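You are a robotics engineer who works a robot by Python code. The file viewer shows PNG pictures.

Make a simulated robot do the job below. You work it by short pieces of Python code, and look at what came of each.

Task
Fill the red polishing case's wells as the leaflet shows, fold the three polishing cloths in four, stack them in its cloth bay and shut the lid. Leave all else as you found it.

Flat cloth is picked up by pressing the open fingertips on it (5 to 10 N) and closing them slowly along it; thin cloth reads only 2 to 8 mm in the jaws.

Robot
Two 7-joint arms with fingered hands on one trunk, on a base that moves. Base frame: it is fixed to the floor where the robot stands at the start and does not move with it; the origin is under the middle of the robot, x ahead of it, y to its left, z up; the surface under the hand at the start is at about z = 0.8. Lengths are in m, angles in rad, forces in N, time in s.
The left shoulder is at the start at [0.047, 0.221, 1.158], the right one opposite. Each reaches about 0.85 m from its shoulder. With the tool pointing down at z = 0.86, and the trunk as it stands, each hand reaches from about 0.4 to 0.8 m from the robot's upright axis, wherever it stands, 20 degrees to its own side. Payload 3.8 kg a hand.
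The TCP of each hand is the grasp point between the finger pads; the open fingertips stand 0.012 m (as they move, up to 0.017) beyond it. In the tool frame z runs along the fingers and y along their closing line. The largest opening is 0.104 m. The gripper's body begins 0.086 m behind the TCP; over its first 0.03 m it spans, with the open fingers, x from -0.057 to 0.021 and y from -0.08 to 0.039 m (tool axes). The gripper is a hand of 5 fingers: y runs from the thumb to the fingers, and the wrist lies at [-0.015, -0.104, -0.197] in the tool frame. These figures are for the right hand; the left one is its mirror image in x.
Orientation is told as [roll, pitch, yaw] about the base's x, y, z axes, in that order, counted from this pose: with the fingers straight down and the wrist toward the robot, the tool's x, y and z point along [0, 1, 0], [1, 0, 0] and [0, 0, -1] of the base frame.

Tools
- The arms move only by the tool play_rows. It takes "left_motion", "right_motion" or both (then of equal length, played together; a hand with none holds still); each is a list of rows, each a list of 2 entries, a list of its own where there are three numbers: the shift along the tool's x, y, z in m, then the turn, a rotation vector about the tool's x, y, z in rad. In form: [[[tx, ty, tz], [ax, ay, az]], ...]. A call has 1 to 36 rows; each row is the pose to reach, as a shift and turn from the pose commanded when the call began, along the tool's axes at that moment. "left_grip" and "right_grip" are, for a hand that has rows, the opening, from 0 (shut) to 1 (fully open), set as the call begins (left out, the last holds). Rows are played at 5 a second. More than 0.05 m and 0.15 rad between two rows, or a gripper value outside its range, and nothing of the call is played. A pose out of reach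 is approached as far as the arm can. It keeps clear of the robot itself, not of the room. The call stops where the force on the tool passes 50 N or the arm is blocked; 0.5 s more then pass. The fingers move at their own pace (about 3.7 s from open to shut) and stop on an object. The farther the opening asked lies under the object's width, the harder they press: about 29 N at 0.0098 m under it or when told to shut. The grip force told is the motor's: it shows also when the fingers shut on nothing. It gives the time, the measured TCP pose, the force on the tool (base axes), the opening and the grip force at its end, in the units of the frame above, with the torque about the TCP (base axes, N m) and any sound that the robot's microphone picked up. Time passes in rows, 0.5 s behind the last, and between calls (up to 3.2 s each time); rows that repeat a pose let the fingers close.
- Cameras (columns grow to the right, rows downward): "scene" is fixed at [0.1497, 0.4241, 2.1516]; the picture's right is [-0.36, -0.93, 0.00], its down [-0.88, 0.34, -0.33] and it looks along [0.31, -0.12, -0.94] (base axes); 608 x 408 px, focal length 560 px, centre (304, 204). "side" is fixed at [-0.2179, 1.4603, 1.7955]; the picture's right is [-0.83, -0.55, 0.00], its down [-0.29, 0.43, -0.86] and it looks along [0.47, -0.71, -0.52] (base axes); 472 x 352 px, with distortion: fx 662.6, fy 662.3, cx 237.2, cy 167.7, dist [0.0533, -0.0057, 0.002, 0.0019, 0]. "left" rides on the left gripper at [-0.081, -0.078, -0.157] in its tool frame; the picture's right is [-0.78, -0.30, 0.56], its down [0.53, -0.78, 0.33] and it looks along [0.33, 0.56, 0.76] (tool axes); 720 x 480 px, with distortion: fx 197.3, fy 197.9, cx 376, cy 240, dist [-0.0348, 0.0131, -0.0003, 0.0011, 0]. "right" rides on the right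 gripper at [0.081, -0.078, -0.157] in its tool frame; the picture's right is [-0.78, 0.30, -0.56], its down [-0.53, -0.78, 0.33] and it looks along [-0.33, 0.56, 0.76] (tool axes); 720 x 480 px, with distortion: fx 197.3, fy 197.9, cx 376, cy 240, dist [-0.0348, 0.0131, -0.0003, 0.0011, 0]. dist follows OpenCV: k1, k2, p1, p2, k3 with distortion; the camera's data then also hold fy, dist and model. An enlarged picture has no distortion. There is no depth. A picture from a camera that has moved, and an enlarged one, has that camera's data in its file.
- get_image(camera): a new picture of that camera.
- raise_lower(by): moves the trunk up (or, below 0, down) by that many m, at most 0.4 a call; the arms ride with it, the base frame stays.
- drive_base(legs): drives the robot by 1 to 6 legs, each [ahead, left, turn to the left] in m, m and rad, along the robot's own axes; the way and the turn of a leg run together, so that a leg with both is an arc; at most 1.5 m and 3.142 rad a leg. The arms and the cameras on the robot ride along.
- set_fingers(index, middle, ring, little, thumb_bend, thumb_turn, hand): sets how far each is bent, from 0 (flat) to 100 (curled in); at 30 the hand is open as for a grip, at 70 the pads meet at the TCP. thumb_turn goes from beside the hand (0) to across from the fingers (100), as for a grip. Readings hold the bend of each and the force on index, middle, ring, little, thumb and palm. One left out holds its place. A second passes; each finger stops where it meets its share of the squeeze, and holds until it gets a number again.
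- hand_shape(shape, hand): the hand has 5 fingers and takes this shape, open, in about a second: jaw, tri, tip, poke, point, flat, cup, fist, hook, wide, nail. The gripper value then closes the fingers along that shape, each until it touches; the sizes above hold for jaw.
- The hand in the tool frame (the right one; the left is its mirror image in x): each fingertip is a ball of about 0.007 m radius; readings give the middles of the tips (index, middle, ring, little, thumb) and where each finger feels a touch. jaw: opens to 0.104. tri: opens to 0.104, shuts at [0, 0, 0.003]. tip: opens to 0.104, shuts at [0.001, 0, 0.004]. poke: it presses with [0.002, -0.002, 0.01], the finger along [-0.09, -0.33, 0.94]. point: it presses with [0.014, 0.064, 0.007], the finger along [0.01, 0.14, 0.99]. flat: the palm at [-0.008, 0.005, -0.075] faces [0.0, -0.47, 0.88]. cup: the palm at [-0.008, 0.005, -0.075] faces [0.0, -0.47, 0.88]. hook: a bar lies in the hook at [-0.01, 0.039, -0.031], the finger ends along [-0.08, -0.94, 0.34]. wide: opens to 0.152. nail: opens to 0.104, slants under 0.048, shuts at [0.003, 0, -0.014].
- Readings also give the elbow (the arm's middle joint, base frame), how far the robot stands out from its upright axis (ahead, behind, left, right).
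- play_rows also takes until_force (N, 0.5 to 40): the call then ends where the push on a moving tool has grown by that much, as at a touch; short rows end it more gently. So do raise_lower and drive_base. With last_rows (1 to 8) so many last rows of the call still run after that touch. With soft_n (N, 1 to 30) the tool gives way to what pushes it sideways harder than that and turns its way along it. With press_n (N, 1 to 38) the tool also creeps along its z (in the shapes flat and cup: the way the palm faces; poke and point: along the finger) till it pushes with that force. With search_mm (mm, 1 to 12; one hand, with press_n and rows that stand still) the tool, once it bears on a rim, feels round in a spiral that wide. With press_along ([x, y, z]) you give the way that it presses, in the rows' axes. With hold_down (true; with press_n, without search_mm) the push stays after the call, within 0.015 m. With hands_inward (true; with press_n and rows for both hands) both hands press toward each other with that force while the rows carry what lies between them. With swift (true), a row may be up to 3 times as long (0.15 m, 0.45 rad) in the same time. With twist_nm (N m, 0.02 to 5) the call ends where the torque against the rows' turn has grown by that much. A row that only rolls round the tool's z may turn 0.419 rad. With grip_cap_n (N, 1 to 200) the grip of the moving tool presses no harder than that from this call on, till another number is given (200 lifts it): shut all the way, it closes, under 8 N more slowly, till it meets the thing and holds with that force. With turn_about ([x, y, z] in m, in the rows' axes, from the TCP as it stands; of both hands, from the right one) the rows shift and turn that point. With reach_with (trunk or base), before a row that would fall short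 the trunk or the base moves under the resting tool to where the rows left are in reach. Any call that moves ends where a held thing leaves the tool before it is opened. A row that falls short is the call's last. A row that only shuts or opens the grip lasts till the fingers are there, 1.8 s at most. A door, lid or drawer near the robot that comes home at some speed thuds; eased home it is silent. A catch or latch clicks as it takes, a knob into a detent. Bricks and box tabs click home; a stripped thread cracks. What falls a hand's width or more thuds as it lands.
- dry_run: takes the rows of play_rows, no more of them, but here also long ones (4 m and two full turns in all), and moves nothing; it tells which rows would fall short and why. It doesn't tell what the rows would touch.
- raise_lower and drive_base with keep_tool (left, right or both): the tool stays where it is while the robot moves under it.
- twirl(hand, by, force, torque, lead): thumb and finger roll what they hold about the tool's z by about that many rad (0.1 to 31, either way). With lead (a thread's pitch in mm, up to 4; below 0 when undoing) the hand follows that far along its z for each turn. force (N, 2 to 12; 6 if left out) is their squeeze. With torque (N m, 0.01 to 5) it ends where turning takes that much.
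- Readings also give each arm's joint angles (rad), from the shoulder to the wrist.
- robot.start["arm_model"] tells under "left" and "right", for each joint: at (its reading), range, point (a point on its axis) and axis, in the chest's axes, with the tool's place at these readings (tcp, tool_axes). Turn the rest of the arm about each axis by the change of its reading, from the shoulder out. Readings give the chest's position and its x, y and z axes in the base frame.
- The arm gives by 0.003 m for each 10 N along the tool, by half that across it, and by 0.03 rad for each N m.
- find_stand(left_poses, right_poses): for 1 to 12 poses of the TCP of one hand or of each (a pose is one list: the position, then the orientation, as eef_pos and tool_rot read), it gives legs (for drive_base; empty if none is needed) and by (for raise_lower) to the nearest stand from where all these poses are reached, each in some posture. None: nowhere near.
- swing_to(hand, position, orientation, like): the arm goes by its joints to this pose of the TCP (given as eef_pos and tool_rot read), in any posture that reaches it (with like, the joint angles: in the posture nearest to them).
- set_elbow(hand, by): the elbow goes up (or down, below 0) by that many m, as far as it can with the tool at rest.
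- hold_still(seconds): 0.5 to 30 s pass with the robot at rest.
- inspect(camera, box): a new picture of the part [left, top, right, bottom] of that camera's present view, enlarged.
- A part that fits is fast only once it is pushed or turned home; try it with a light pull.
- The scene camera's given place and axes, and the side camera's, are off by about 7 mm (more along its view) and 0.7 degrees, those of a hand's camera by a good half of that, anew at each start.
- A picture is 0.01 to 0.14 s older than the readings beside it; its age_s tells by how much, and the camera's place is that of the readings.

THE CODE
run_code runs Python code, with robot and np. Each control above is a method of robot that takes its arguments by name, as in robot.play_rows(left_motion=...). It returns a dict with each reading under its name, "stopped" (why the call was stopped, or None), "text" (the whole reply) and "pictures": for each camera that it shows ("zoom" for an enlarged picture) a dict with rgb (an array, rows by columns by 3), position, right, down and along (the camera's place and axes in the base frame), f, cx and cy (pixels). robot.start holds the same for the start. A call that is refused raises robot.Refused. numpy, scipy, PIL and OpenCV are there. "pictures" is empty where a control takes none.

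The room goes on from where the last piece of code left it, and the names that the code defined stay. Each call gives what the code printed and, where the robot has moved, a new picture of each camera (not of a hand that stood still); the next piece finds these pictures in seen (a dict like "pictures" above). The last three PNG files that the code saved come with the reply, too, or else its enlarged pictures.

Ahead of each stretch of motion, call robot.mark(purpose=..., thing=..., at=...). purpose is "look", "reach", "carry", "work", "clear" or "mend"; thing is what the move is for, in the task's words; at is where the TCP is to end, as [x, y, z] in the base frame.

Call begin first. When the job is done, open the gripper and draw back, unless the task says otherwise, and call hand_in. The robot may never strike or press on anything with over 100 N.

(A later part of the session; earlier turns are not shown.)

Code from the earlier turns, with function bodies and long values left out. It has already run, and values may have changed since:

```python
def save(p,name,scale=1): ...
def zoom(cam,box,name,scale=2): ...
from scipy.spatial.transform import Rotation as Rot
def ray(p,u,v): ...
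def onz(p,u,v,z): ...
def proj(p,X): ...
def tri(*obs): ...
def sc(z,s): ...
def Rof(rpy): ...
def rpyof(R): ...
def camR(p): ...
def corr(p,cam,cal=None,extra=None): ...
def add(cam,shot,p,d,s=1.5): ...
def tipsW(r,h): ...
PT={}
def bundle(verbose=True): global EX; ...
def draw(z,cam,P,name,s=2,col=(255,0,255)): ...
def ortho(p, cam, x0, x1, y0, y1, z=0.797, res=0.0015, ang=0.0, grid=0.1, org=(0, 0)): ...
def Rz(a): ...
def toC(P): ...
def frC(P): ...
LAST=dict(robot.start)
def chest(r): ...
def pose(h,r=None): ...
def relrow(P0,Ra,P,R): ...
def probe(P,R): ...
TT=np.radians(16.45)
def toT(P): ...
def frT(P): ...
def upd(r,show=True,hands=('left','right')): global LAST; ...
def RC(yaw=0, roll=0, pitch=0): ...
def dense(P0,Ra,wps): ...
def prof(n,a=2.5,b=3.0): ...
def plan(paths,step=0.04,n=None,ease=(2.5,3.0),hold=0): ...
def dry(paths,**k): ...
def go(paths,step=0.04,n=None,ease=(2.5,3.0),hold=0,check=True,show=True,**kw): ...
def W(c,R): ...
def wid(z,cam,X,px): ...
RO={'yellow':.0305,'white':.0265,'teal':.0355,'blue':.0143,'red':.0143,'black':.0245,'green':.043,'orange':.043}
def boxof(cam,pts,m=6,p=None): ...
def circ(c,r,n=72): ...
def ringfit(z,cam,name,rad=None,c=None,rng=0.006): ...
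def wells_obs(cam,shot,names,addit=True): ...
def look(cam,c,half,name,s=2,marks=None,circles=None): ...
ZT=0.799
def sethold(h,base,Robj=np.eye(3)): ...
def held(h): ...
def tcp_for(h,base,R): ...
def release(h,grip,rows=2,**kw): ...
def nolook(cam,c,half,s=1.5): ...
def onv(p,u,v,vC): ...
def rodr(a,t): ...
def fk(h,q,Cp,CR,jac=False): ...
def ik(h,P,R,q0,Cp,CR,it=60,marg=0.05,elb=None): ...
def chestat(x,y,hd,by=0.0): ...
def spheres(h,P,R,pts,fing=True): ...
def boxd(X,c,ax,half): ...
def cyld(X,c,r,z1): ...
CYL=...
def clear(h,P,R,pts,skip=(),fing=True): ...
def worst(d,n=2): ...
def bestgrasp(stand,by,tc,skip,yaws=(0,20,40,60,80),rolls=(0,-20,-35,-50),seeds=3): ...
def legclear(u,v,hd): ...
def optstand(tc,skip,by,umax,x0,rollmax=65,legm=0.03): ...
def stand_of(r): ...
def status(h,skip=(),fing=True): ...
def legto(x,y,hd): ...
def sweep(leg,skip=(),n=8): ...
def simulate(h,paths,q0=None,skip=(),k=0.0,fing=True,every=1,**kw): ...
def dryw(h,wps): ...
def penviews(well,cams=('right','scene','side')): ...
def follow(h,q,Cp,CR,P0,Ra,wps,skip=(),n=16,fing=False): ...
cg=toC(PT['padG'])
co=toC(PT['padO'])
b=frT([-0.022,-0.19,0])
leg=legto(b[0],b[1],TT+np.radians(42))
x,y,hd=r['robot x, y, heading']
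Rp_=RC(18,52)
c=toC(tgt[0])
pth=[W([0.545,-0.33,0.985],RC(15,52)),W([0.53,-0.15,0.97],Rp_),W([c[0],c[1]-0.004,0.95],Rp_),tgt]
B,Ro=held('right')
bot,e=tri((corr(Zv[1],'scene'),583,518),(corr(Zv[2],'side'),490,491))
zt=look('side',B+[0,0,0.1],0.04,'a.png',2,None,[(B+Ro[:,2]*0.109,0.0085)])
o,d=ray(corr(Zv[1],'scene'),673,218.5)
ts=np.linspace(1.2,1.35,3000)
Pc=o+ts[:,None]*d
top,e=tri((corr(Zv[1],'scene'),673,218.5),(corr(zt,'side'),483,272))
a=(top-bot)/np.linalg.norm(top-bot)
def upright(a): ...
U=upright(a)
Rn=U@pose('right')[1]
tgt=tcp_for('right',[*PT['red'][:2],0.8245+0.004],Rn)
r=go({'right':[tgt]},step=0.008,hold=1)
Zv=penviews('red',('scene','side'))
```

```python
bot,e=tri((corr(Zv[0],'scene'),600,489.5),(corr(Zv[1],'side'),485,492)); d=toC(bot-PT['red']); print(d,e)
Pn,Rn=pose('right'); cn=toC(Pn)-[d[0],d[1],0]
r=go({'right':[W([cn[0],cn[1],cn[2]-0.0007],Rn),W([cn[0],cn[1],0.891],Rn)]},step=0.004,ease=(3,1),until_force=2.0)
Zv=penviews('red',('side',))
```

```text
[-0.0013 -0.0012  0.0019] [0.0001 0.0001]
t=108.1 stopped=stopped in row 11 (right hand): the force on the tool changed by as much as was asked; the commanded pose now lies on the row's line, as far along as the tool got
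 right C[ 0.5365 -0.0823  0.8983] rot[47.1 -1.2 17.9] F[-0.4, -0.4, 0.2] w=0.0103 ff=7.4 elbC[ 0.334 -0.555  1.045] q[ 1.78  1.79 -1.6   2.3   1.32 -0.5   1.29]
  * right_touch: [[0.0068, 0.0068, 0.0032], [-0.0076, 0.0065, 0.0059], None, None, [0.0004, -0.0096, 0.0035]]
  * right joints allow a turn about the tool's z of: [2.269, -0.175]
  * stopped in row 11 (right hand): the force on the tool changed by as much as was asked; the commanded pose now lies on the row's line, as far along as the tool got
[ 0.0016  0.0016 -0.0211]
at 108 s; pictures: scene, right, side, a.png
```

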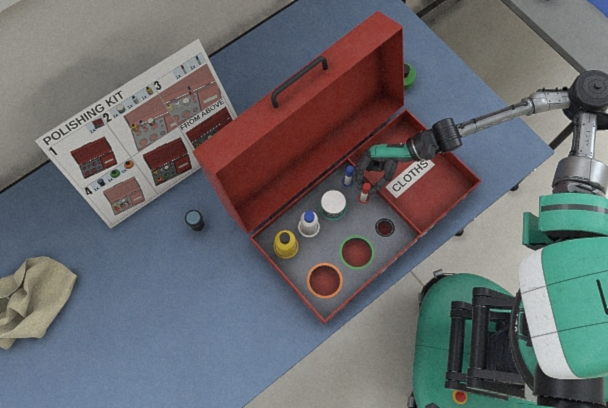

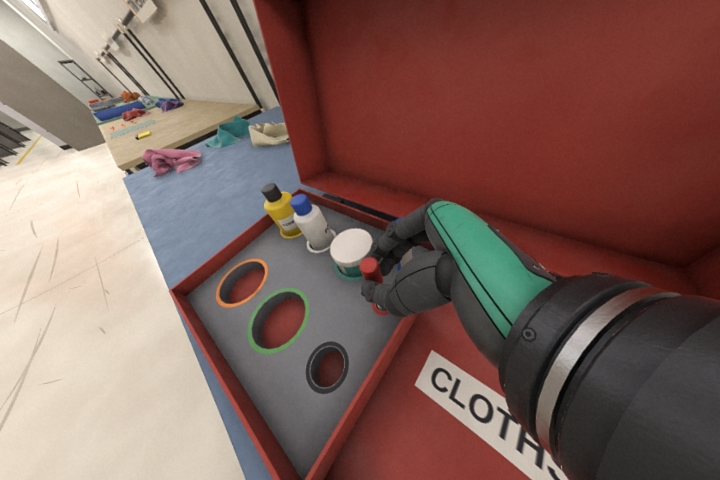

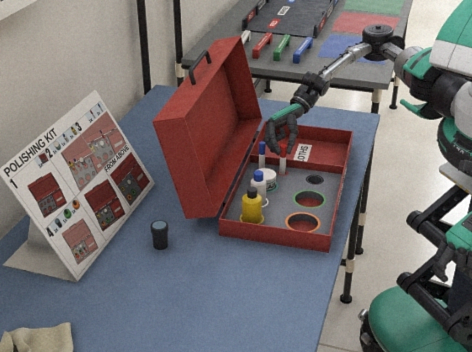

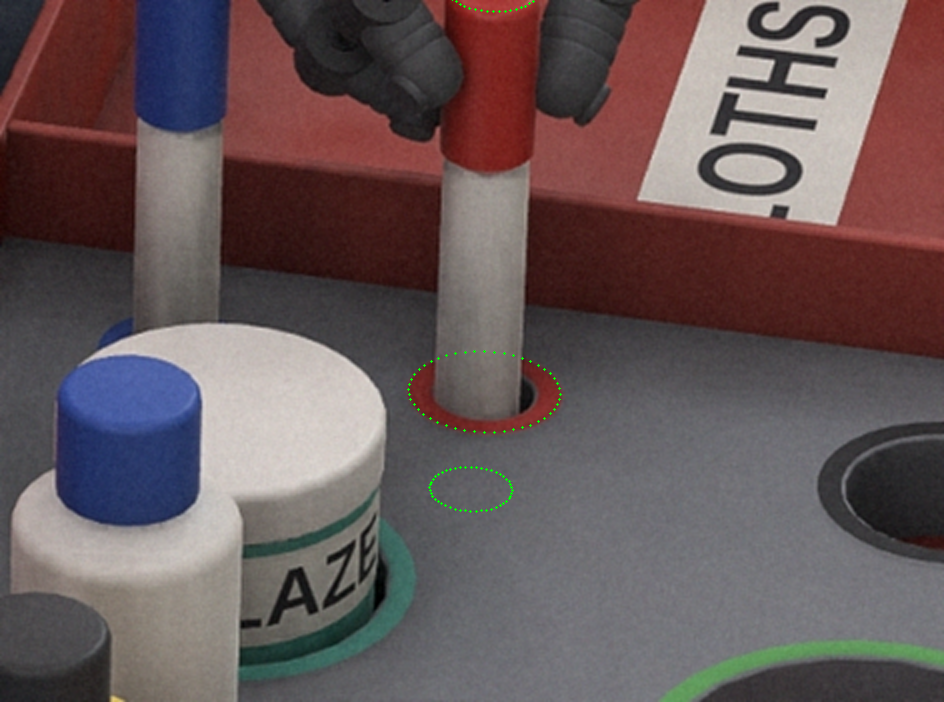

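```python
CYL['penR']=((0.535,-0.082),0.009,0.913)
Rq=RC(-3,18); Rw=RC(28,18)
p_or=[W(np.array([cn[0],cn[1],0.898])+[0.003,-0.022,0.035],Rn),W([0.535,-0.27,0.97],RC(20,38)),W([0.62,-0.44,0.96],RC(8,24)),W([0.80,-0.45,0.92],Rq),W([co[0],co[1]-0.006,0.875],Rq)]
q=simulate('right',{'right':p_or+[W([co[0],co[1],0.847],Rq)]},skip=('padO','penR'),every=3)
Cp,CR=chest(LAST)
p_put=[W([co[0]-0.01,co[1]-0.005,0.89],Rq),W([0.74,-0.46,0.935],RC(3,18)),W([0.59,-0.42,0.94],RC(15,18)),W([0.48,-0.24,0.925],RC(30,18)),W([0.445,-0.02,0.915],RC(32,18)),W([0.445,0.125,0.90],Rw),W([0.445,0.132,0.85],Rw)]
Pp,Rp,_=dense(*W([co[0],co[1],0.847],Rq),p_put)
for i in np.linspace(0,399,16).astype(int):
    q,e=ik('right',Pp[i],Rp[i].as_matrix(),q,Cp,CR,30,marg=0.0); p,r_,pts=fk('right',q,Cp,CR); print(np.round(toC(Pp[i]),2),'e%.3f'%e,np.round(q,2),np.round(toC(pts[3]),2),worst(clear('right',p,r_,pts,('wall','padO')),2))
print(dry({'right':p_or+[W([co[0],co[1],0.847],Rq)]}))
print(dryw('right',p_or+[W([co[0],co[1],0.847],Rq)]+p_put))
```

```text
0 [ 0.537 -0.086  0.905] e0.000 [ 1.79  1.8  -1.58  2.3   1.36 -0.51  1.26] elb [ 0.33 -0.56  1.05] [('penB', -0.002, 'fing'), ('case', 0.034, 'fing')]
3 [ 0.538 -0.165  0.956] e0.000 [ 1.88  2.03 -1.45  2.29  1.79 -0.75  0.83] elb [ 0.27 -0.58  1.04] [('lid', 0.068, 'fing'), ('case', 0.088, 'fing')]
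6 [ 0.535 -0.279  0.97 ] e0.000 [ 1.97  2.25 -1.4   2.19  2.02 -1.02  0.46] elb [ 0.21 -0.6   1.03] [('lid', 0.075, 'fing'), ('case', 0.108, 'fing')]
9 [ 0.569 -0.388  0.966] e0.000 [ 1.96  2.31 -1.36  1.97  1.98 -1.16  0.28] elb [ 0.19 -0.6   1.03] [('lid', 0.075, 'fing'), ('padG', 0.13, 'fing')]
12 [ 0.659 -0.444  0.954] e0.000 [ 1.86  2.11 -1.33  1.67  1.82 -1.12  0.27] elb [ 0.25 -0.59  1.05] [('lid', 0.106, 'fing'), ('padG', 0.109, 'fing')]
15 [ 0.771 -0.45   0.93 ] e0.000 [ 1.79  1.75 -1.33  1.24  1.68 -1.06  0.27] elb [ 0.34 -0.55  1.05] [('lid', 0.064, 'cam'), ('padG', 0.09, 'thumb')]
18 [ 0.854 -0.436  0.872] e0.000 [ 1.73  1.39 -1.36  0.7   1.75 -0.96  0.07] elb [ 0.42 -0.47  1.04] [('lid', 0.043, 'cam'), ('padG', 0.057, 'thumb')]
20 [ 0.854 -0.431  0.847] e0.000 [ 1.66  1.39 -1.38  0.72  1.81 -0.9   0.07] elb [ 0.42 -0.47  1.04] [('lid', 0.038, 'cam'), ('padG', 0.042, 'thumb')]
[ 0.85 -0.43  0.85] e0.000 [ 1.66  1.39 -1.38  0.72  1.81 -0.9   0.07] [ 0.42 -0.47  1.04] [('lid', 0.038, 'cam'), ('padG', 0.042, 'thumb')]
[ 0.84 -0.44  0.9 ] e0.000 [ 1.78  1.48 -1.35  0.85  1.69 -1.02  0.14] [ 0.4  -0.5   1.05] [('lid', 0.047, 'cam'), ('padG', 0.07, 'thumb')]
[ 0.78 -0.46  0.93] e0.000 [ 1.8   1.72 -1.33  1.17  1.7  -1.08  0.18] [ 0.35 -0.54  1.05] [('lid', 0.07, 'cam'), ('padG', 0.09, 'thumb')]
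[ 0.71 -0.46  0.94] e0.000 [ 1.81  1.94 -1.34  1.45  1.76 -1.1   0.18] [ 0.3  -0.58  1.05] [('padG', 0.097, 'fing'), ('lid', 0.102, 'cam')]
[ 0.65 -0.44  0.94] e0.000 [ 1.84  2.13 -1.35  1.72  1.81 -1.11  0.18] [ 0.24 -0.59  1.05] [('padG', 0.096, 'fing'), ('lid', 0.098, 'fing')]
[ 0.59 -0.42  0.94] e0.000 [ 1.87  2.28 -1.35  1.93  1.86 -1.13  0.17] [ 0.2  -0.6   1.04] [('lid', 0.081, 'fing'), ('padG', 0.108, 'fing')]
[ 0.55 -0.38  0.94] e0.000 [ 1.89  2.35 -1.35  2.11  1.87 -1.13  0.2 ] [ 0.18 -0.6   1.04] [('lid', 0.076, 'fing'), ('case', 0.113, 'fing')]
[ 0.51 -0.32  0.93] e0.000 [ 1.89  2.37 -1.35  2.3   1.85 -1.09  0.3 ] [ 0.17 -0.6   1.04] [('case', 0.09, 'fing'), ('lid', 0.093, 'fing')]
[ 0.49 -0.26  0.93] e0.000 [ 1.86  2.29 -1.33  2.44  1.79 -1.03  0.45] [ 0.19 -0.6   1.05] [('case', 0.081, 'fing'), ('lid', 0.117, 'fing')]
[ 0.47 -0.2   0.92] e0.000 [ 1.8   2.13 -1.28  2.51  1.66 -1.    0.69] [ 0.24 -0.59  1.06] [('case', 0.077, 'fing'), ('penR', 0.093, 'fing')]
[ 0.46 -0.14  0.92] e0.006 [ 1.73  1.87 -1.22  2.51  1.5  -1.05  0.97] [ 0.31 -0.57  1.06] [('penR', 0.042, 'fing'), ('case', 0.076, 'fing')]
[ 0.45 -0.08  0.92] e0.000 [ 1.69  1.6  -1.19  2.5   1.31 -1.15  1.22] [ 0.38 -0.52  1.05] [('penR', 0.029, 'fing'), ('case', 0.072, 'fing')]
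[ 0.44 -0.01  0.91] e0.000 [ 1.67  1.3  -1.2   2.39  1.17 -1.26  1.36] [ 0.43 -0.45  1.04] [('penR', 0.037, 'fing'), ('case', 0.069, 'fing')]
[0.44 0.06 0.91] e0.000 [ 1.68  1.   -1.24  2.2   1.04 -1.36  1.46] [ 0.46 -0.37  1.02] [('bw', 0.046, 'fing'), ('case', 0.065, 'fing')]
[0.44 0.12 0.9 ] e0.000 [ 1.7   0.78 -1.29  2.03  0.95 -1.4   1.52] [ 0.47 -0.31  1.02] [('by', 0.041, 'fing'), ('bw', 0.045, 'fing')]
[0.44 0.13 0.85] e0.000 [ 1.62  0.75 -1.36  2.    0.83 -1.32  1.56] [ 0.47 -0.3   1.  ] [('case', 0.004, 'fing'), ('by', 0.033, 'fing')]
every row is in reach (21 rows)
every row is in reach
at 108 s; pictures: scene, side
```

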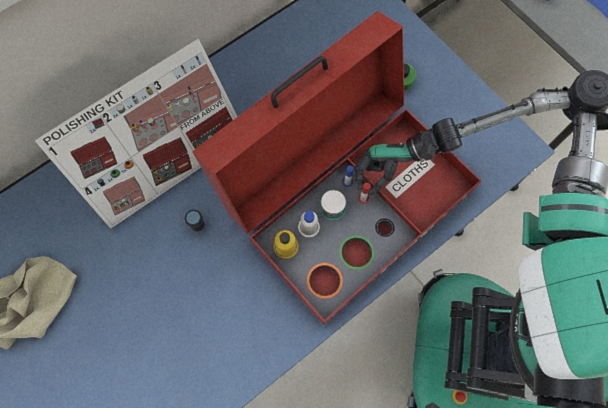

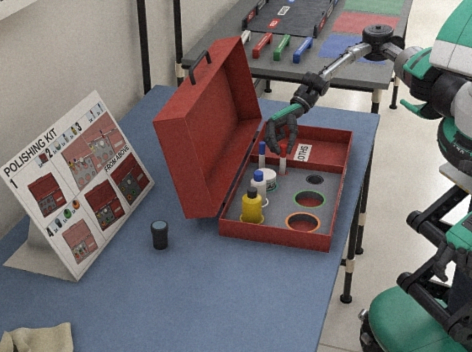

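```python
robot.mark(purpose='clear',thing='red pen',at=[float(x) for x in p_or[0][0]])
r=release('right',0.27,1)
robot.mark(purpose='reach',thing='orange pad',at=[float(x) for x in PT['padO'][:2]]+[0.847])
p_or[-1]=W([co[0],co[1]-0.007,0.882],Rq)
r=go({'right':p_or},step=0.042,ease=(2.0,4),right_grip=0.38); status('right',('wall','padO'))
zt=look('right',PT['padO']-[0,0,0.02],0.06,'a.png',1.5,tipsW(LAST,'right'),[(PT['padO'],0.015),([*PT['padO'][:2],ZT],0.035),([*PT['padO'][:2],0.828],0.035)]);
```

```text
t=109.8 stopped=None
 right C[ 0.5359 -0.0819  0.8981] rot[47.1 -1.3 17.9] F[-0.1, -0.1, 0.4] w=0.0256 ff=0.1 elbC[ 0.334 -0.555  1.045] q[ 1.78  1.79 -1.6   2.3   1.31 -0.5   1.29]
  * left_mean force: [-0.01, 0.11, 0.05]
  * right_mean force: [-0.09, -0.08, 0.5]
  * right joints allow a turn about the tool's z of: [2.269, -0.175]
t=114.3 stopped=None
 right C[ 0.8546 -0.4378  0.8825] rot[17.7  0.2 -2.8] F[-0.3, 0.3, 0.3] w=0.0353 ff=0.1 elbC[ 0.421 -0.47   1.042] q[ 1.72  1.37 -1.28  0.67  1.7  -1.    0.06]
  * right joints allow a turn about the tool's z of: [0.873, -0.175]
 clear right [('lid', 0.045, 'cam'), ('padG', 0.065, 'thumb'), ('table', 0.085, 'fing'), ('case', 0.167, 'upper')] wrist [ 0.747 -0.507  1.066] shoulder [ 0.177 -0.307  1.044]
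at 114 s; pictures: scene, right, side, a.png
```

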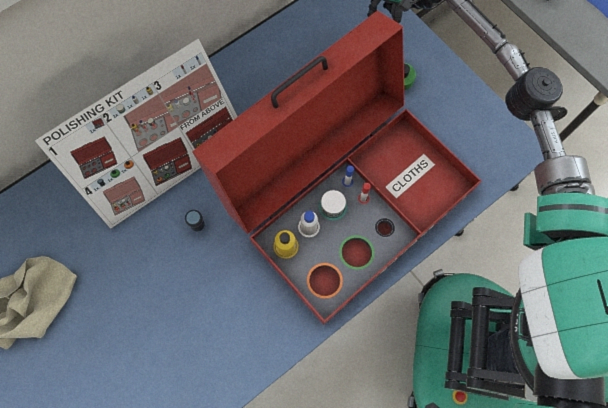

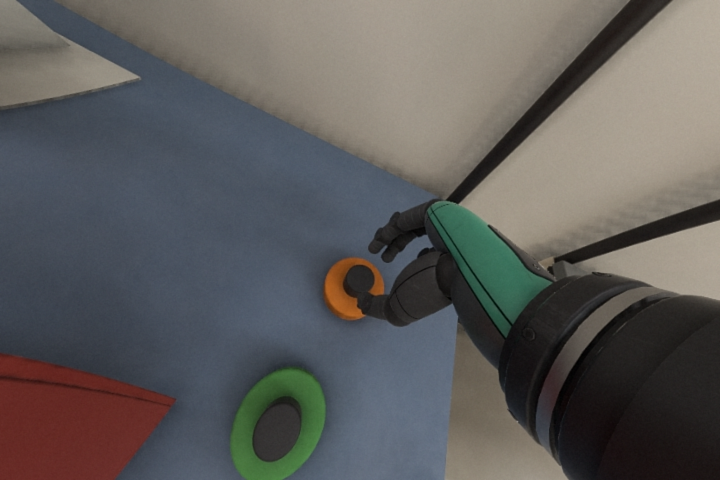

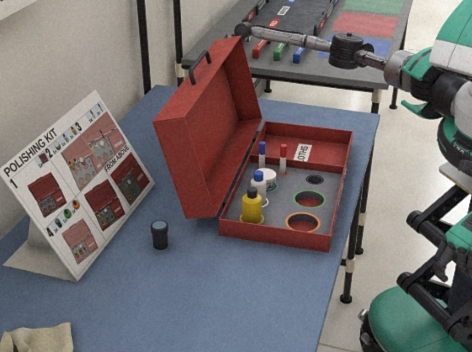

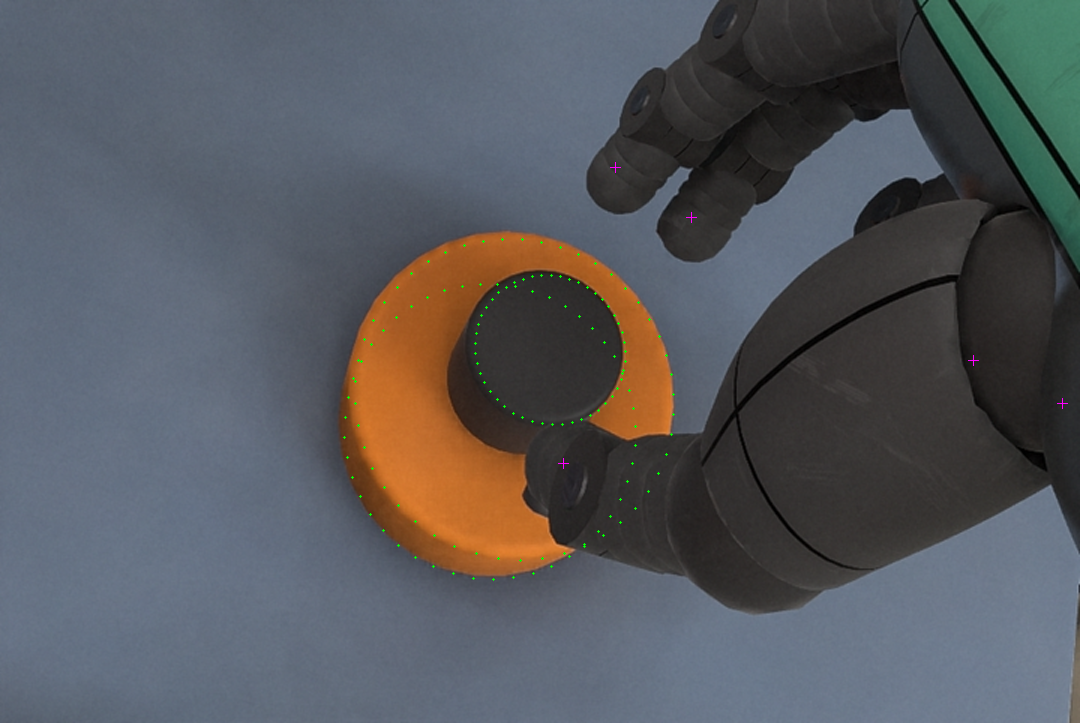

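```python
oa=onz(corr(zt,'right'),545.5,346,PT['padO'][2]); coa=toC(oa); print(coa)
r=go({'right':[W([coa[0]+0.001,coa[1]-0.005,0.87],Rq),W([coa[0]+0.001,coa[1]-0.001,0.848],Rq)]},step=0.009,right_grip=0.48)
r=upd(robot.play_rows(right_motion=[[[0,0,0],[0,0,0]]]*2,right_grip=0.0,grip_cap_n=12),hands=('right',)); print(r['right_finger forces'])
zt=look('right',PT['padO']-[0,0,0.02],0.06,'a.png',1.5,tipsW(LAST,'right'),[(oa,0.015),([*oa[:2],ZT],0.035),([*oa[:2],0.829],0.035)]);
```

```text
[ 0.854  -0.4295  0.8561]
t=116.1 stopped=None
 right C[ 0.8556 -0.4302  0.8484] rot[18.2 -0.1 -2.8] F[-0.2, 0.3, 0.2] w=0.0475 ff=0.1 elbC[ 0.419 -0.473  1.033] q[ 1.61  1.38 -1.29  0.7   1.78 -0.91  0.06]
  * right joints allow a turn about the tool's z of: [1.047, -0.349]
t=118.2 stopped=None
 right C[ 0.8555 -0.4303  0.8483] rot[18.1 -0.1 -2.9] F[-0.2, 0.2, 0.2] w=0.0215 ff=10.4 elbC[ 0.419 -0.473  1.033] q[ 1.61  1.38 -1.29  0.7   1.78 -0.91  0.06]
  * left_mean force: [0.0, 0.09, 0.04]
  * right_mean force: [-0.21, 0.23, 0.33]
  * right_touch: [[0.0073, 0.014, 0.0038], [-0.007, 0.0142, 0.0042], None, None, [-0.0011, -0.0166, 0.003]]
  * right joints allow a turn about the tool's z of: [1.047, -0.349]
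[6.6, 3.9, 0.1, 0.1, 10.6, 0.0]
at 118 s; pictures: scene, right, side, a.png
```

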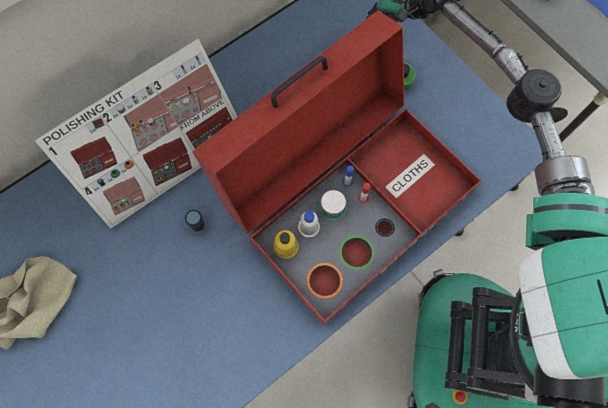

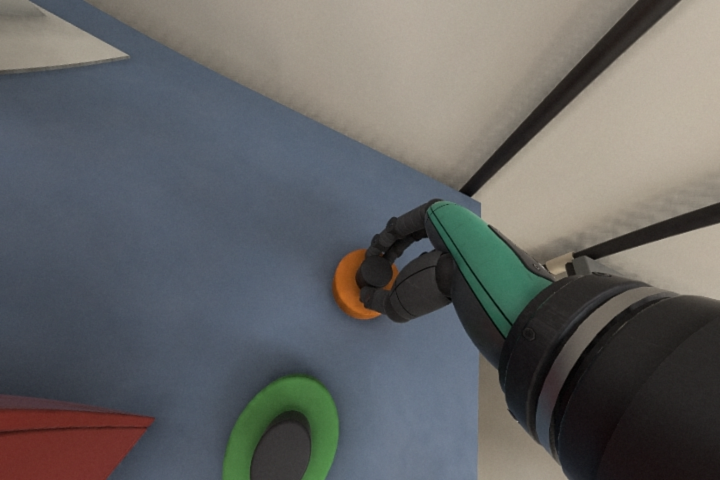

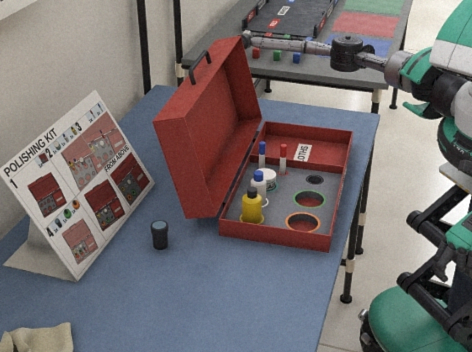

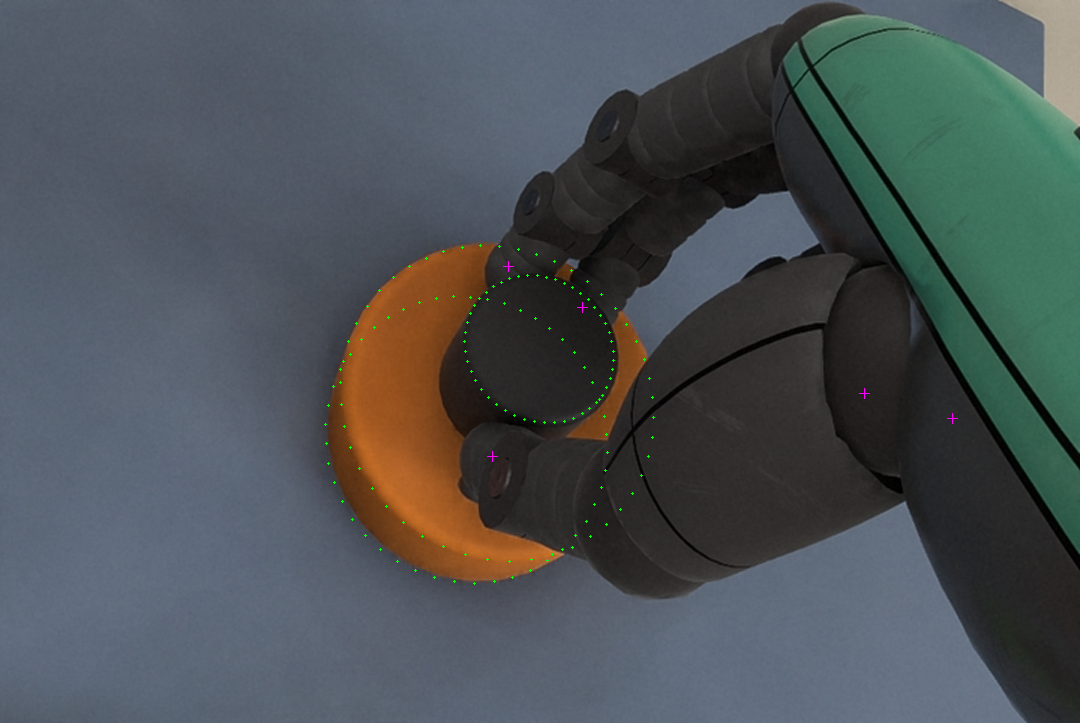

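```python
sethold('right',[*oa[:2],ZT]); Rg=pose('right')[1]
def yawed(R,a): return Rz(np.radians(a))@R
tgt=tcp_for('right',[*PT['orange'][:2],0.8245+0.005],yawed(Rg,31)); c=toC(tgt[0]); print(c)
robot.mark(purpose='carry',thing='orange pad',at=[float(x) for x in tgt[0]-[0,0,0.027]])
pth=[W([0.848,-0.434,0.89],Rg),W([0.74,-0.46,0.94],yawed(Rg,6)),W([0.59,-0.42,0.945],yawed(Rg,18)),W([0.485,-0.24,0.93],yawed(Rg,35)),W([0.45,-0.02,0.92],yawed(Rg,36)),W([c[0],c[1]-0.008,0.90],tgt[1]),tgt]
r=go({'right':pth},step=0.042,hold=1,ease=(2.5,4)); status('right',('wall','padO'))
def padviews(well,cams=('right','scene','side'),h='right',rad=0.0355,ht=0.056,rt=0.015):
    B,Ro=held(h); print(toC(B-PT[well])); out=[]
    for cam,nm in zip(cams,('a.png','b.png','c.png')):
        out.append(look(cam,B+[0,0,0.015],0.06,nm,1.5 if cam in('right','left') else 2,None,[(PT[well],RO[well]),(B,rad),(B+Ro[:,2]*ht,rt)]))
    return out
Zv=padviews('orange')
```

```text
[0.4456 0.1316 0.8788]
t=123.8 stopped=None
 right C[0.4464 0.1334 0.8784] rot[18.  0. 28.] F[0.0, 0.1, 0.0] w=0.0196 ff=12.0 elbC[ 0.469 -0.3    1.024] q[ 1.74  0.76 -1.4   1.99  0.93 -1.33  1.57]
  * right_touch: [[0.007, 0.014, 0.0043], [-0.007, 0.0135, 0.0039], None, None, [0.0004, -0.0157, 0.0028]]
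  * right joints allow a turn about the tool's z of: [1.92, -3.84]
 clear right [('by', 0.032, 'fing'), ('case', 0.034, 'fing'), ('bw', 0.045, 'fing'), ('table', 0.082, 'fing')] wrist [0.389 0.018 1.062] shoulder [ 0.177 -0.307  1.043]
[0.0007 0.0017 0.0045]
at 124 s; pictures: scene, right, side, a.png, b.png, c.png
```

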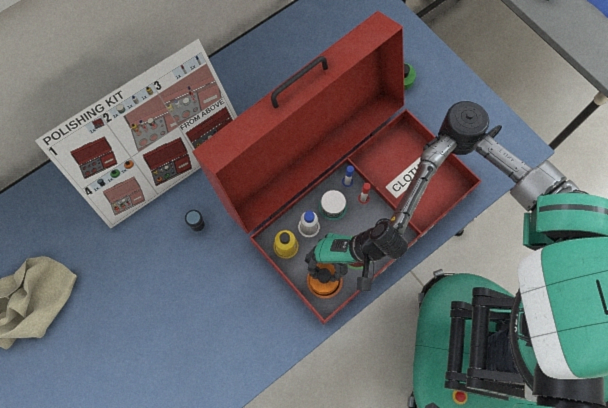

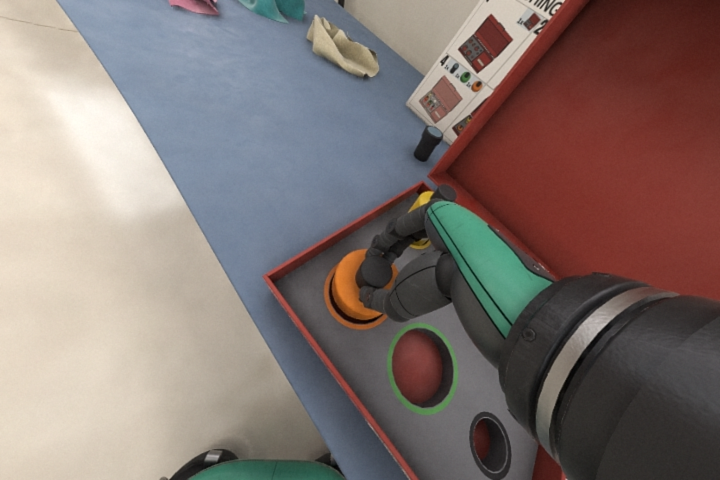

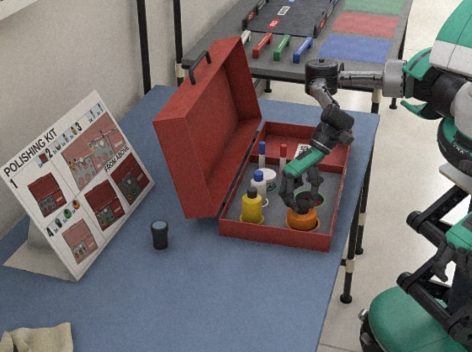

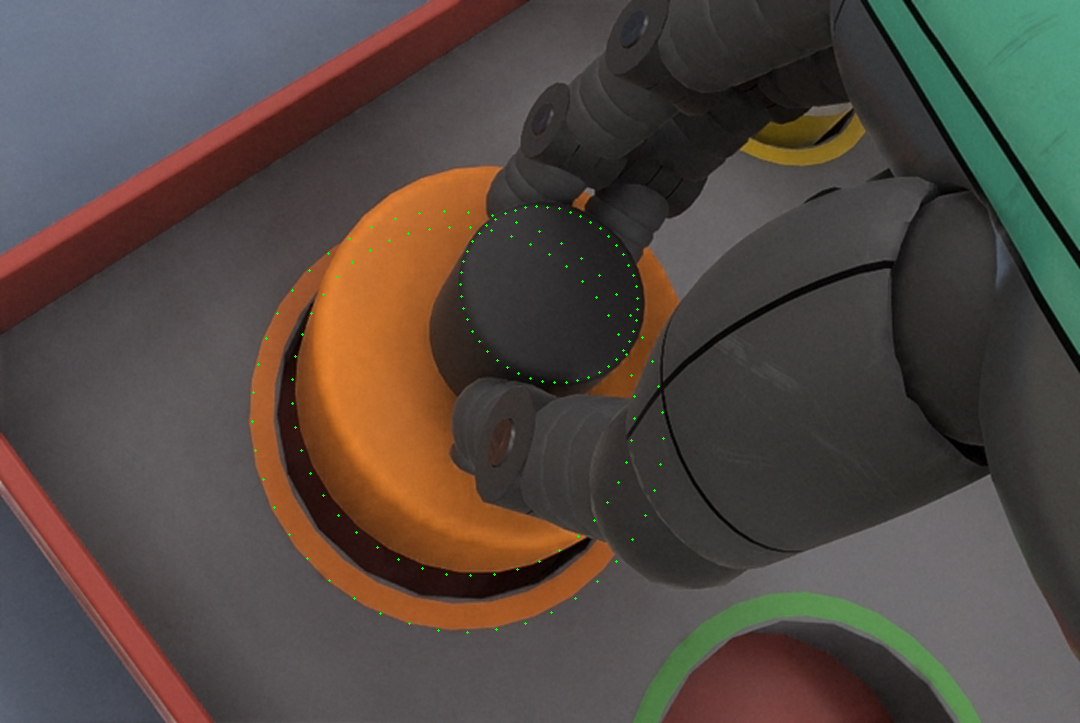

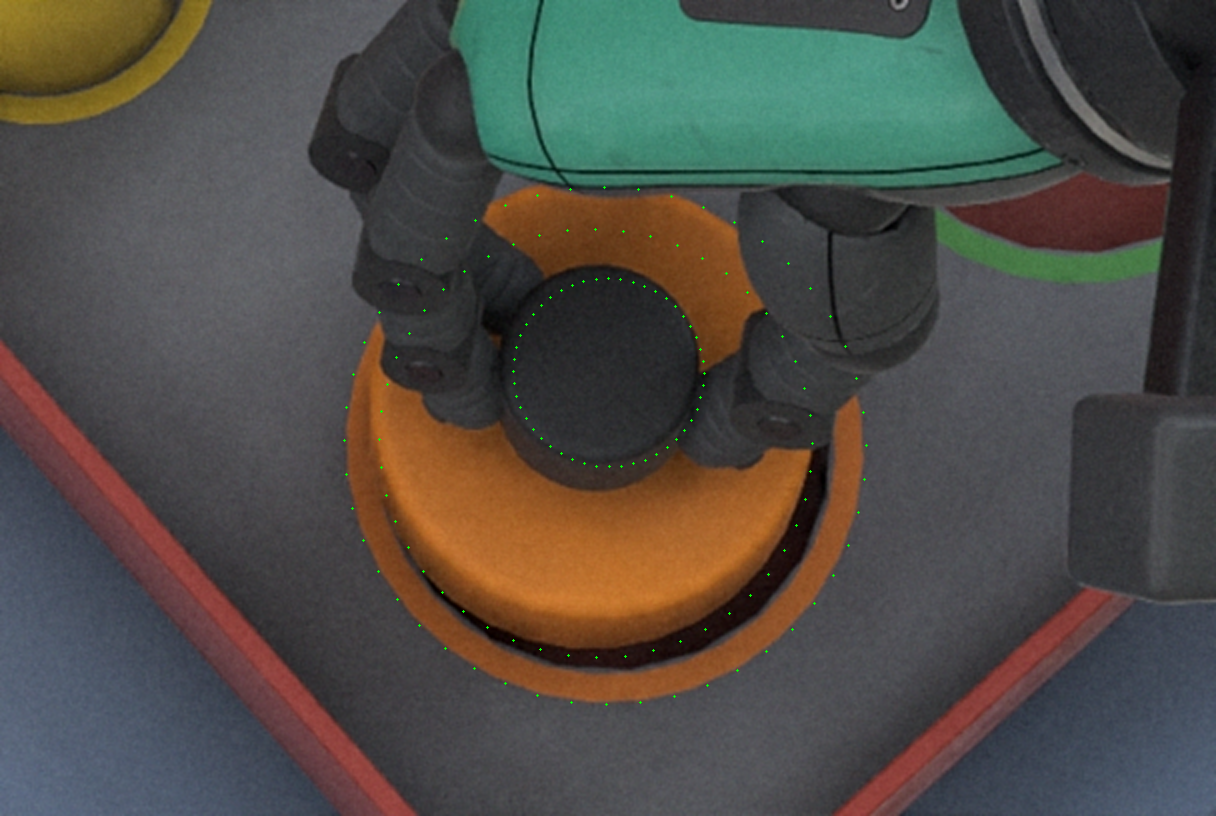

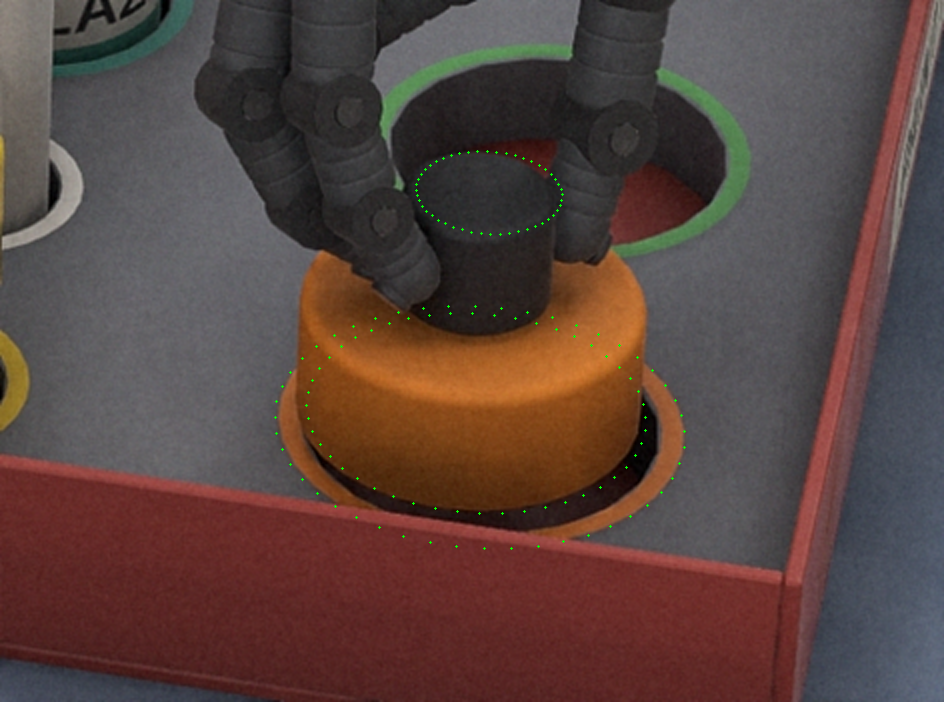

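```python
def insert(h,d,zend,F=2.5):
    Pn,Rn=pose(h); cn=toC(Pn)+[d[0],d[1],0]
    r=go({h:[W([cn[0],cn[1],cn[2]-0.001],Rn),W([cn[0],cn[1],zend],Rn)]},step=0.0048,ease=(2.5,1),until_force=F)
    print('base',toC(held(h)[0])); return cn,Rn
cn,Rn=insert('right',(-0.002,-0.0016),0.845)
```

```text
t=126.2 stopped=stopped in row 10 (right hand): the force on the tool changed by as much as was asked; the commanded pose now lies on the row's line, as far along as the tool got
 right C[0.444  0.1321 0.8525] rot[18.  0. 28.] F[-0.3, 0.2, 0.3] w=0.0209 ff=12.2 elbC[ 0.468 -0.302  1.011] q[ 1.69  0.76 -1.42  2.    0.86 -1.3   1.59]
  * right_touch: [[0.0087, 0.013, 0.0036], [-0.008, 0.014, 0.004], None, None, [-0.0004, -0.0158, 0.0033]]
  * right joints allow a turn about the tool's z of: [1.92, -3.84]
  * stopped in row 10 (right hand): the force on the tool changed by as much as was asked; the commanded pose now lies on the row's line, as far along as the tool got
base [0.4422 0.1319 0.8032]
at 126 s; pictures: scene, right, side
```

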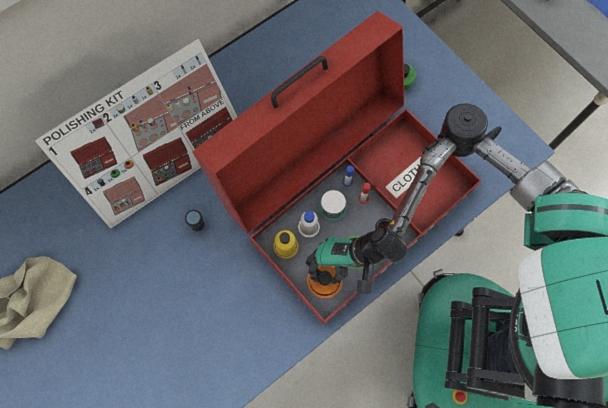

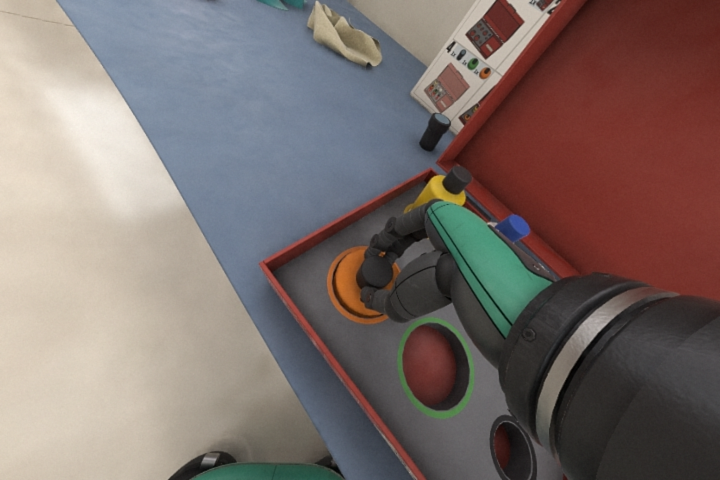

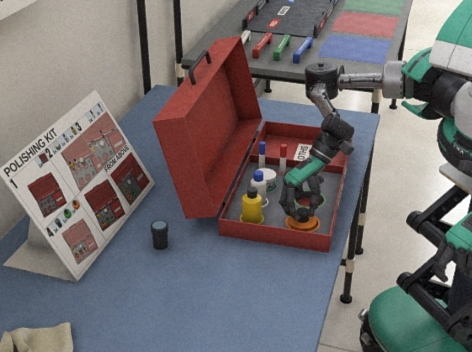

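```python
CYL['padO']=((0.445,0.132),0.015,0.861)
robot.mark(purpose='clear',thing='orange pad',at=[float(x) for x in frC([cn[0],cn[1],0.89])])
r=release('right',0.46,1)
robot.mark(purpose='reach',thing='green pad',at=[float(x) for x in PT['padG'][:2]]+[0.848])
Rq=RC(8,20)
pth=[W([cn[0],cn[1]-0.006,0.885],Rn),W([0.45,-0.02,0.92],RC(33,19)),W([0.485,-0.24,0.925],RC(32,20)),W([0.60,-0.405,0.925],RC(16,20)),W([cg[0]-0.012,cg[1]-0.012,0.90],Rq),W([cg[0],cg[1]-0.007,0.878],Rq)]
simulate('right',{'right':pth+[W([cg[0],cg[1],0.848],Rq)]},skip=('padG',),every=3)
r=go({'right':pth},step=0.045,ease=(2.0,4)); status('right',('wall','padG'))
zt=look('right',PT['padG']-[0,0,0.02],0.06,'a.png',1.5,tipsW(LAST,'right'),[(PT['padG'],0.015),([*PT['padG'][:2],ZT],0.035),([*PT['padG'][:2],0.828],0.035)]);
```

```text
t=127.9 stopped=None
 right C[0.4444 0.1321 0.8524] rot[18.  -0.1 28. ] F[0.0, 0.2, -0.1] w=0.0481 ff=0.1 elbC[ 0.468 -0.302  1.011] q[ 1.69  0.76 -1.42  2.    0.86 -1.3   1.59]
  * left_mean force: [-0.13, 0.2, -0.02]
  * right_mean force: [-0.1, 0.13, 0.25]
  * right joints allow a turn about the tool's z of: [1.92, -3.84]
0 [0.444 0.132 0.86 ] e0.000 [ 1.7   0.76 -1.42  2.    0.88 -1.31  1.59] elb [ 0.47 -0.3   1.01] [('case', 0.014, 'fing'), ('padO', 0.019, 'fing')]
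3 [0.446 0.057 0.912] e0.000 [ 1.75  1.04 -1.31  2.21  1.07 -1.31  1.46] elb [ 0.46 -0.38  1.04] [('bw', 0.045, 'fing'), ('case', 0.065, 'fing')]
6 [ 0.453 -0.06   0.922] e0.000 [ 1.73  1.53 -1.23  2.45  1.31 -1.14  1.21] elb [ 0.39 -0.51  1.05] [('penR', 0.022, 'fing'), ('penB', 0.073, 'fing')]
9 [ 0.47  -0.175  0.925] e0.000 [ 1.76  2.04 -1.26  2.5   1.65 -0.98  0.75] elb [ 0.27 -0.59  1.06] [('penR', 0.069, 'fing'), ('case', 0.077, 'fing')]
12 [ 0.502 -0.287  0.925] e0.000 [ 1.84  2.32 -1.35  2.35  1.88 -1.02  0.32] elb [ 0.19 -0.6   1.05] [('case', 0.078, 'fing'), ('lid', 0.101, 'fing')]
15 [ 0.566 -0.384  0.925] e0.000 [ 1.85  2.32 -1.39  2.04  1.92 -1.06  0.14] elb [ 0.19 -0.6   1.05] [('lid', 0.061, 'fing'), ('case', 0.102, 'fing')]
18 [ 0.674 -0.418  0.914] e0.000 [ 1.79  2.04 -1.4   1.65  1.85 -1.01  0.17] elb [ 0.27 -0.59  1.05] [('lid', 0.073, 'fing'), ('table', 0.115, 'fing')]
21 [ 0.724 -0.41   0.854] e0.000 [ 1.76  1.89 -1.54  1.49  1.85 -0.84  0.16] elb [ 0.31 -0.57  1.05] [('lid', 0.054, 'cam'), ('table', 0.055, 'fing')]
22 [ 0.724 -0.408  0.848] e0.000 [ 1.75  1.89 -1.56  1.49  1.85 -0.82  0.16] elb [ 0.31 -0.57  1.05] [('table', 0.049, 'fing'), ('lid', 0.052, 'cam')]
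t=132.4 stopped=None
 right C[ 0.7237 -0.4157  0.8769] rot[20.2  0.   8.2] F[-0.3, 0.2, 0.3] w=0.0481 ff=0.1 elbC[ 0.307 -0.57   1.051] q[ 1.76  1.89 -1.48  1.47  1.85 -0.91  0.15]
  * right joints allow a turn about the tool's z of: [1.92, -1.222]
 clear right [('lid', 0.062, 'cam'), ('table', 0.077, 'fing'), ('case', 0.11, 'thumb'), ('penB', 0.317, 'cam')] wrist [ 0.632 -0.511  1.057] shoulder [ 0.177 -0.307  1.043]
at 132 s; pictures: scene, right, side, a.png
```

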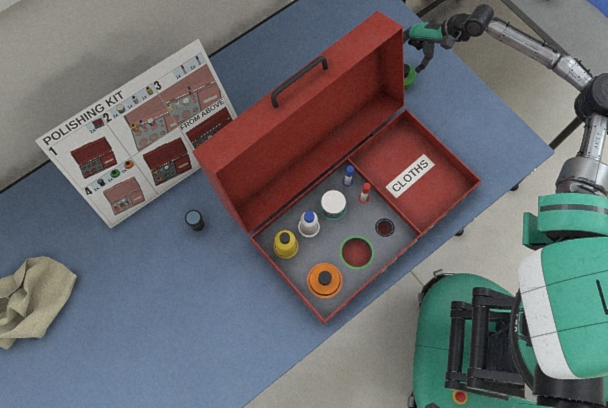

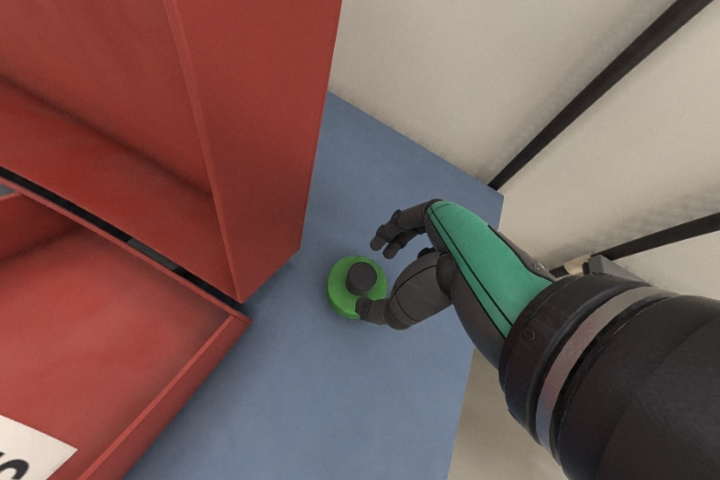

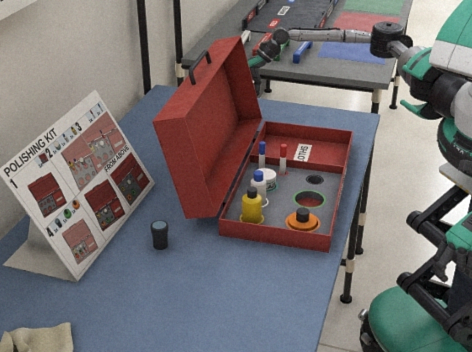

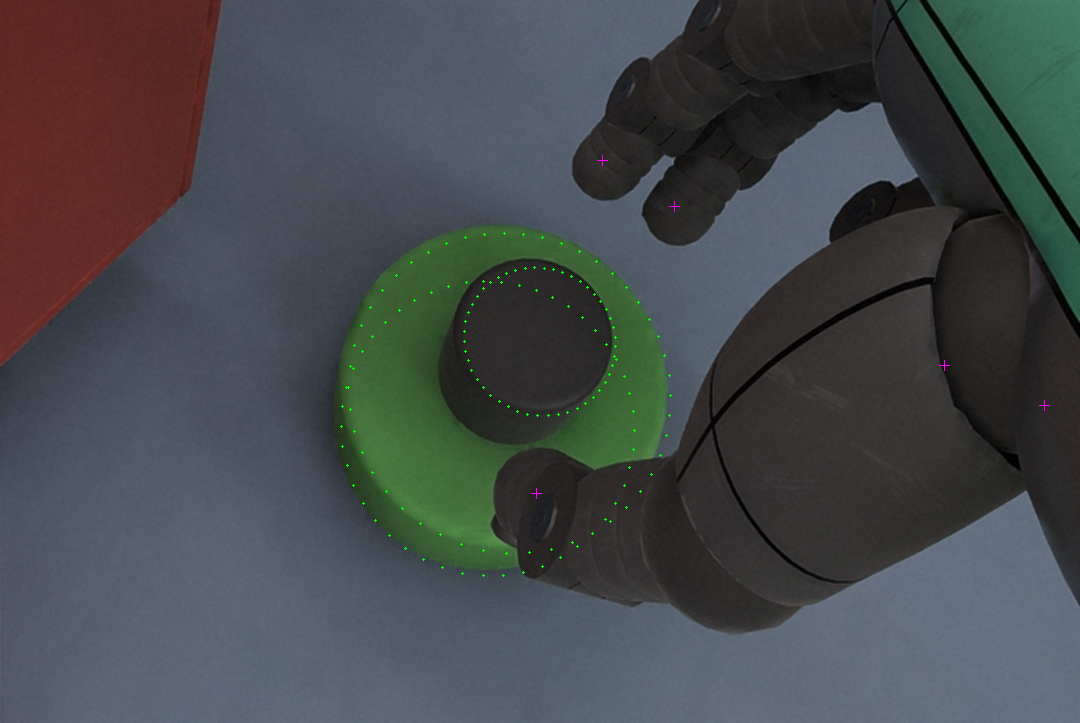

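```python
ga=onz(corr(zt,'right'),533,335,0.8556); cga=toC(ga); print(cga)
r=go({'right':[W([cga[0]+0.001,cga[1]-0.001,0.848],Rq)]},step=0.011)
r=upd(robot.play_rows(right_motion=[[[0,0,0],[0,0,0]]]*2,right_grip=0.0,grip_cap_n=12),hands=('right',)); print(r['right_finger forces'])
assert r['right_finger forces'][4]>5
sethold('right',[*ga[:2],ZT]); Rg=pose('right')[1]
tgt=tcp_for('right',[*(PT['green']+frC([-0.0012,-0.0005,0]))[:2],0.8245+0.005],yawed(Rg,20)); c=toC(tgt[0]); print(c)
robot.mark(purpose='carry',thing='green pad',at=[float(x) for x in tgt[0]-[0,0,0.027]])
pth=[W([0.715,-0.412,0.89],Rg),W([0.60,-0.40,0.93],yawed(Rg,8)),W([0.49,-0.24,0.925],yawed(Rg,24)),W([0.452,-0.06,0.915],yawed(Rg,24)),W([c[0],c[1]-0.008,0.897],tgt[1]),tgt]
r=go({'right':pth},step=0.042,hold=1,ease=(2.5,4)); status('right',('wall','padG'))
Zv=padviews('green')
```

```text
[ 0.7232 -0.4067  0.8556]
t=133.6 stopped=None
 right C[ 0.7242 -0.4081  0.8481] rot[19.8 -0.3  7.7] F[-0.1, 0.2, 0.3] w=0.0481 ff=0.2 elbC[ 0.308 -0.569  1.051] q[ 1.74  1.89 -1.54  1.5   1.85 -0.81  0.17]
  * right joints allow a turn about the tool's z of: [2.443, -1.222]
t=135.7 stopped=None
 right C[ 0.724  -0.4082  0.8483] rot[19.8 -0.3  7.7] F[-0.3, 0.3, 0.8] w=0.0232 ff=9.2 elbC[ 0.308 -0.569  1.051] q[ 1.74  1.89 -1.54  1.5   1.85 -0.81  0.17]
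  * left_mean force: [-0.03, -0.1, -0.09]
  * right_mean force: [-0.18, 0.18, 0.42]
  * right_touch: [[0.0064, 0.0142, 0.0036], [-0.0072, 0.0118, 0.0041], None, None, [0.0, -0.0166, 0.0029]]
  * right joints allow a turn about the tool's z of: [2.443, -1.222]
[5.7, 2.6, 0.0, 0.1, 8.9, 0.0]
[0.4436 0.0247 0.8788]
t=139.9 stopped=None
 right C[0.4436 0.0247 0.88  ] rot[20.  -0.1 28. ] F[0.0, 0.1, 0.0] w=0.0215 ff=12.4 elbC[ 0.447 -0.418  1.024] q[ 1.65  1.17 -1.32  2.33  0.98 -1.25  1.53]
  * right_touch: [[0.0067, 0.0133, 0.0035], [-0.007, 0.0125, 0.0052], None, None, [-0.0007, -0.0175, 0.0025]]
  * right joints allow a turn about the tool's z of: [1.745, -4.189]
 clear right [('case', 0.033, 'fing'), ('jar', 0.047, 'fing'), ('bw', 0.049, 'fing'), ('penR', 0.057, 'hand')] wrist [ 0.389 -0.096  1.06 ] shoulder [ 0.177 -0.307  1.044]
[-0.0015 -0.0004  0.0061]
at 140 s; pictures: scene, right, side, a.png, b.png, c.png
```

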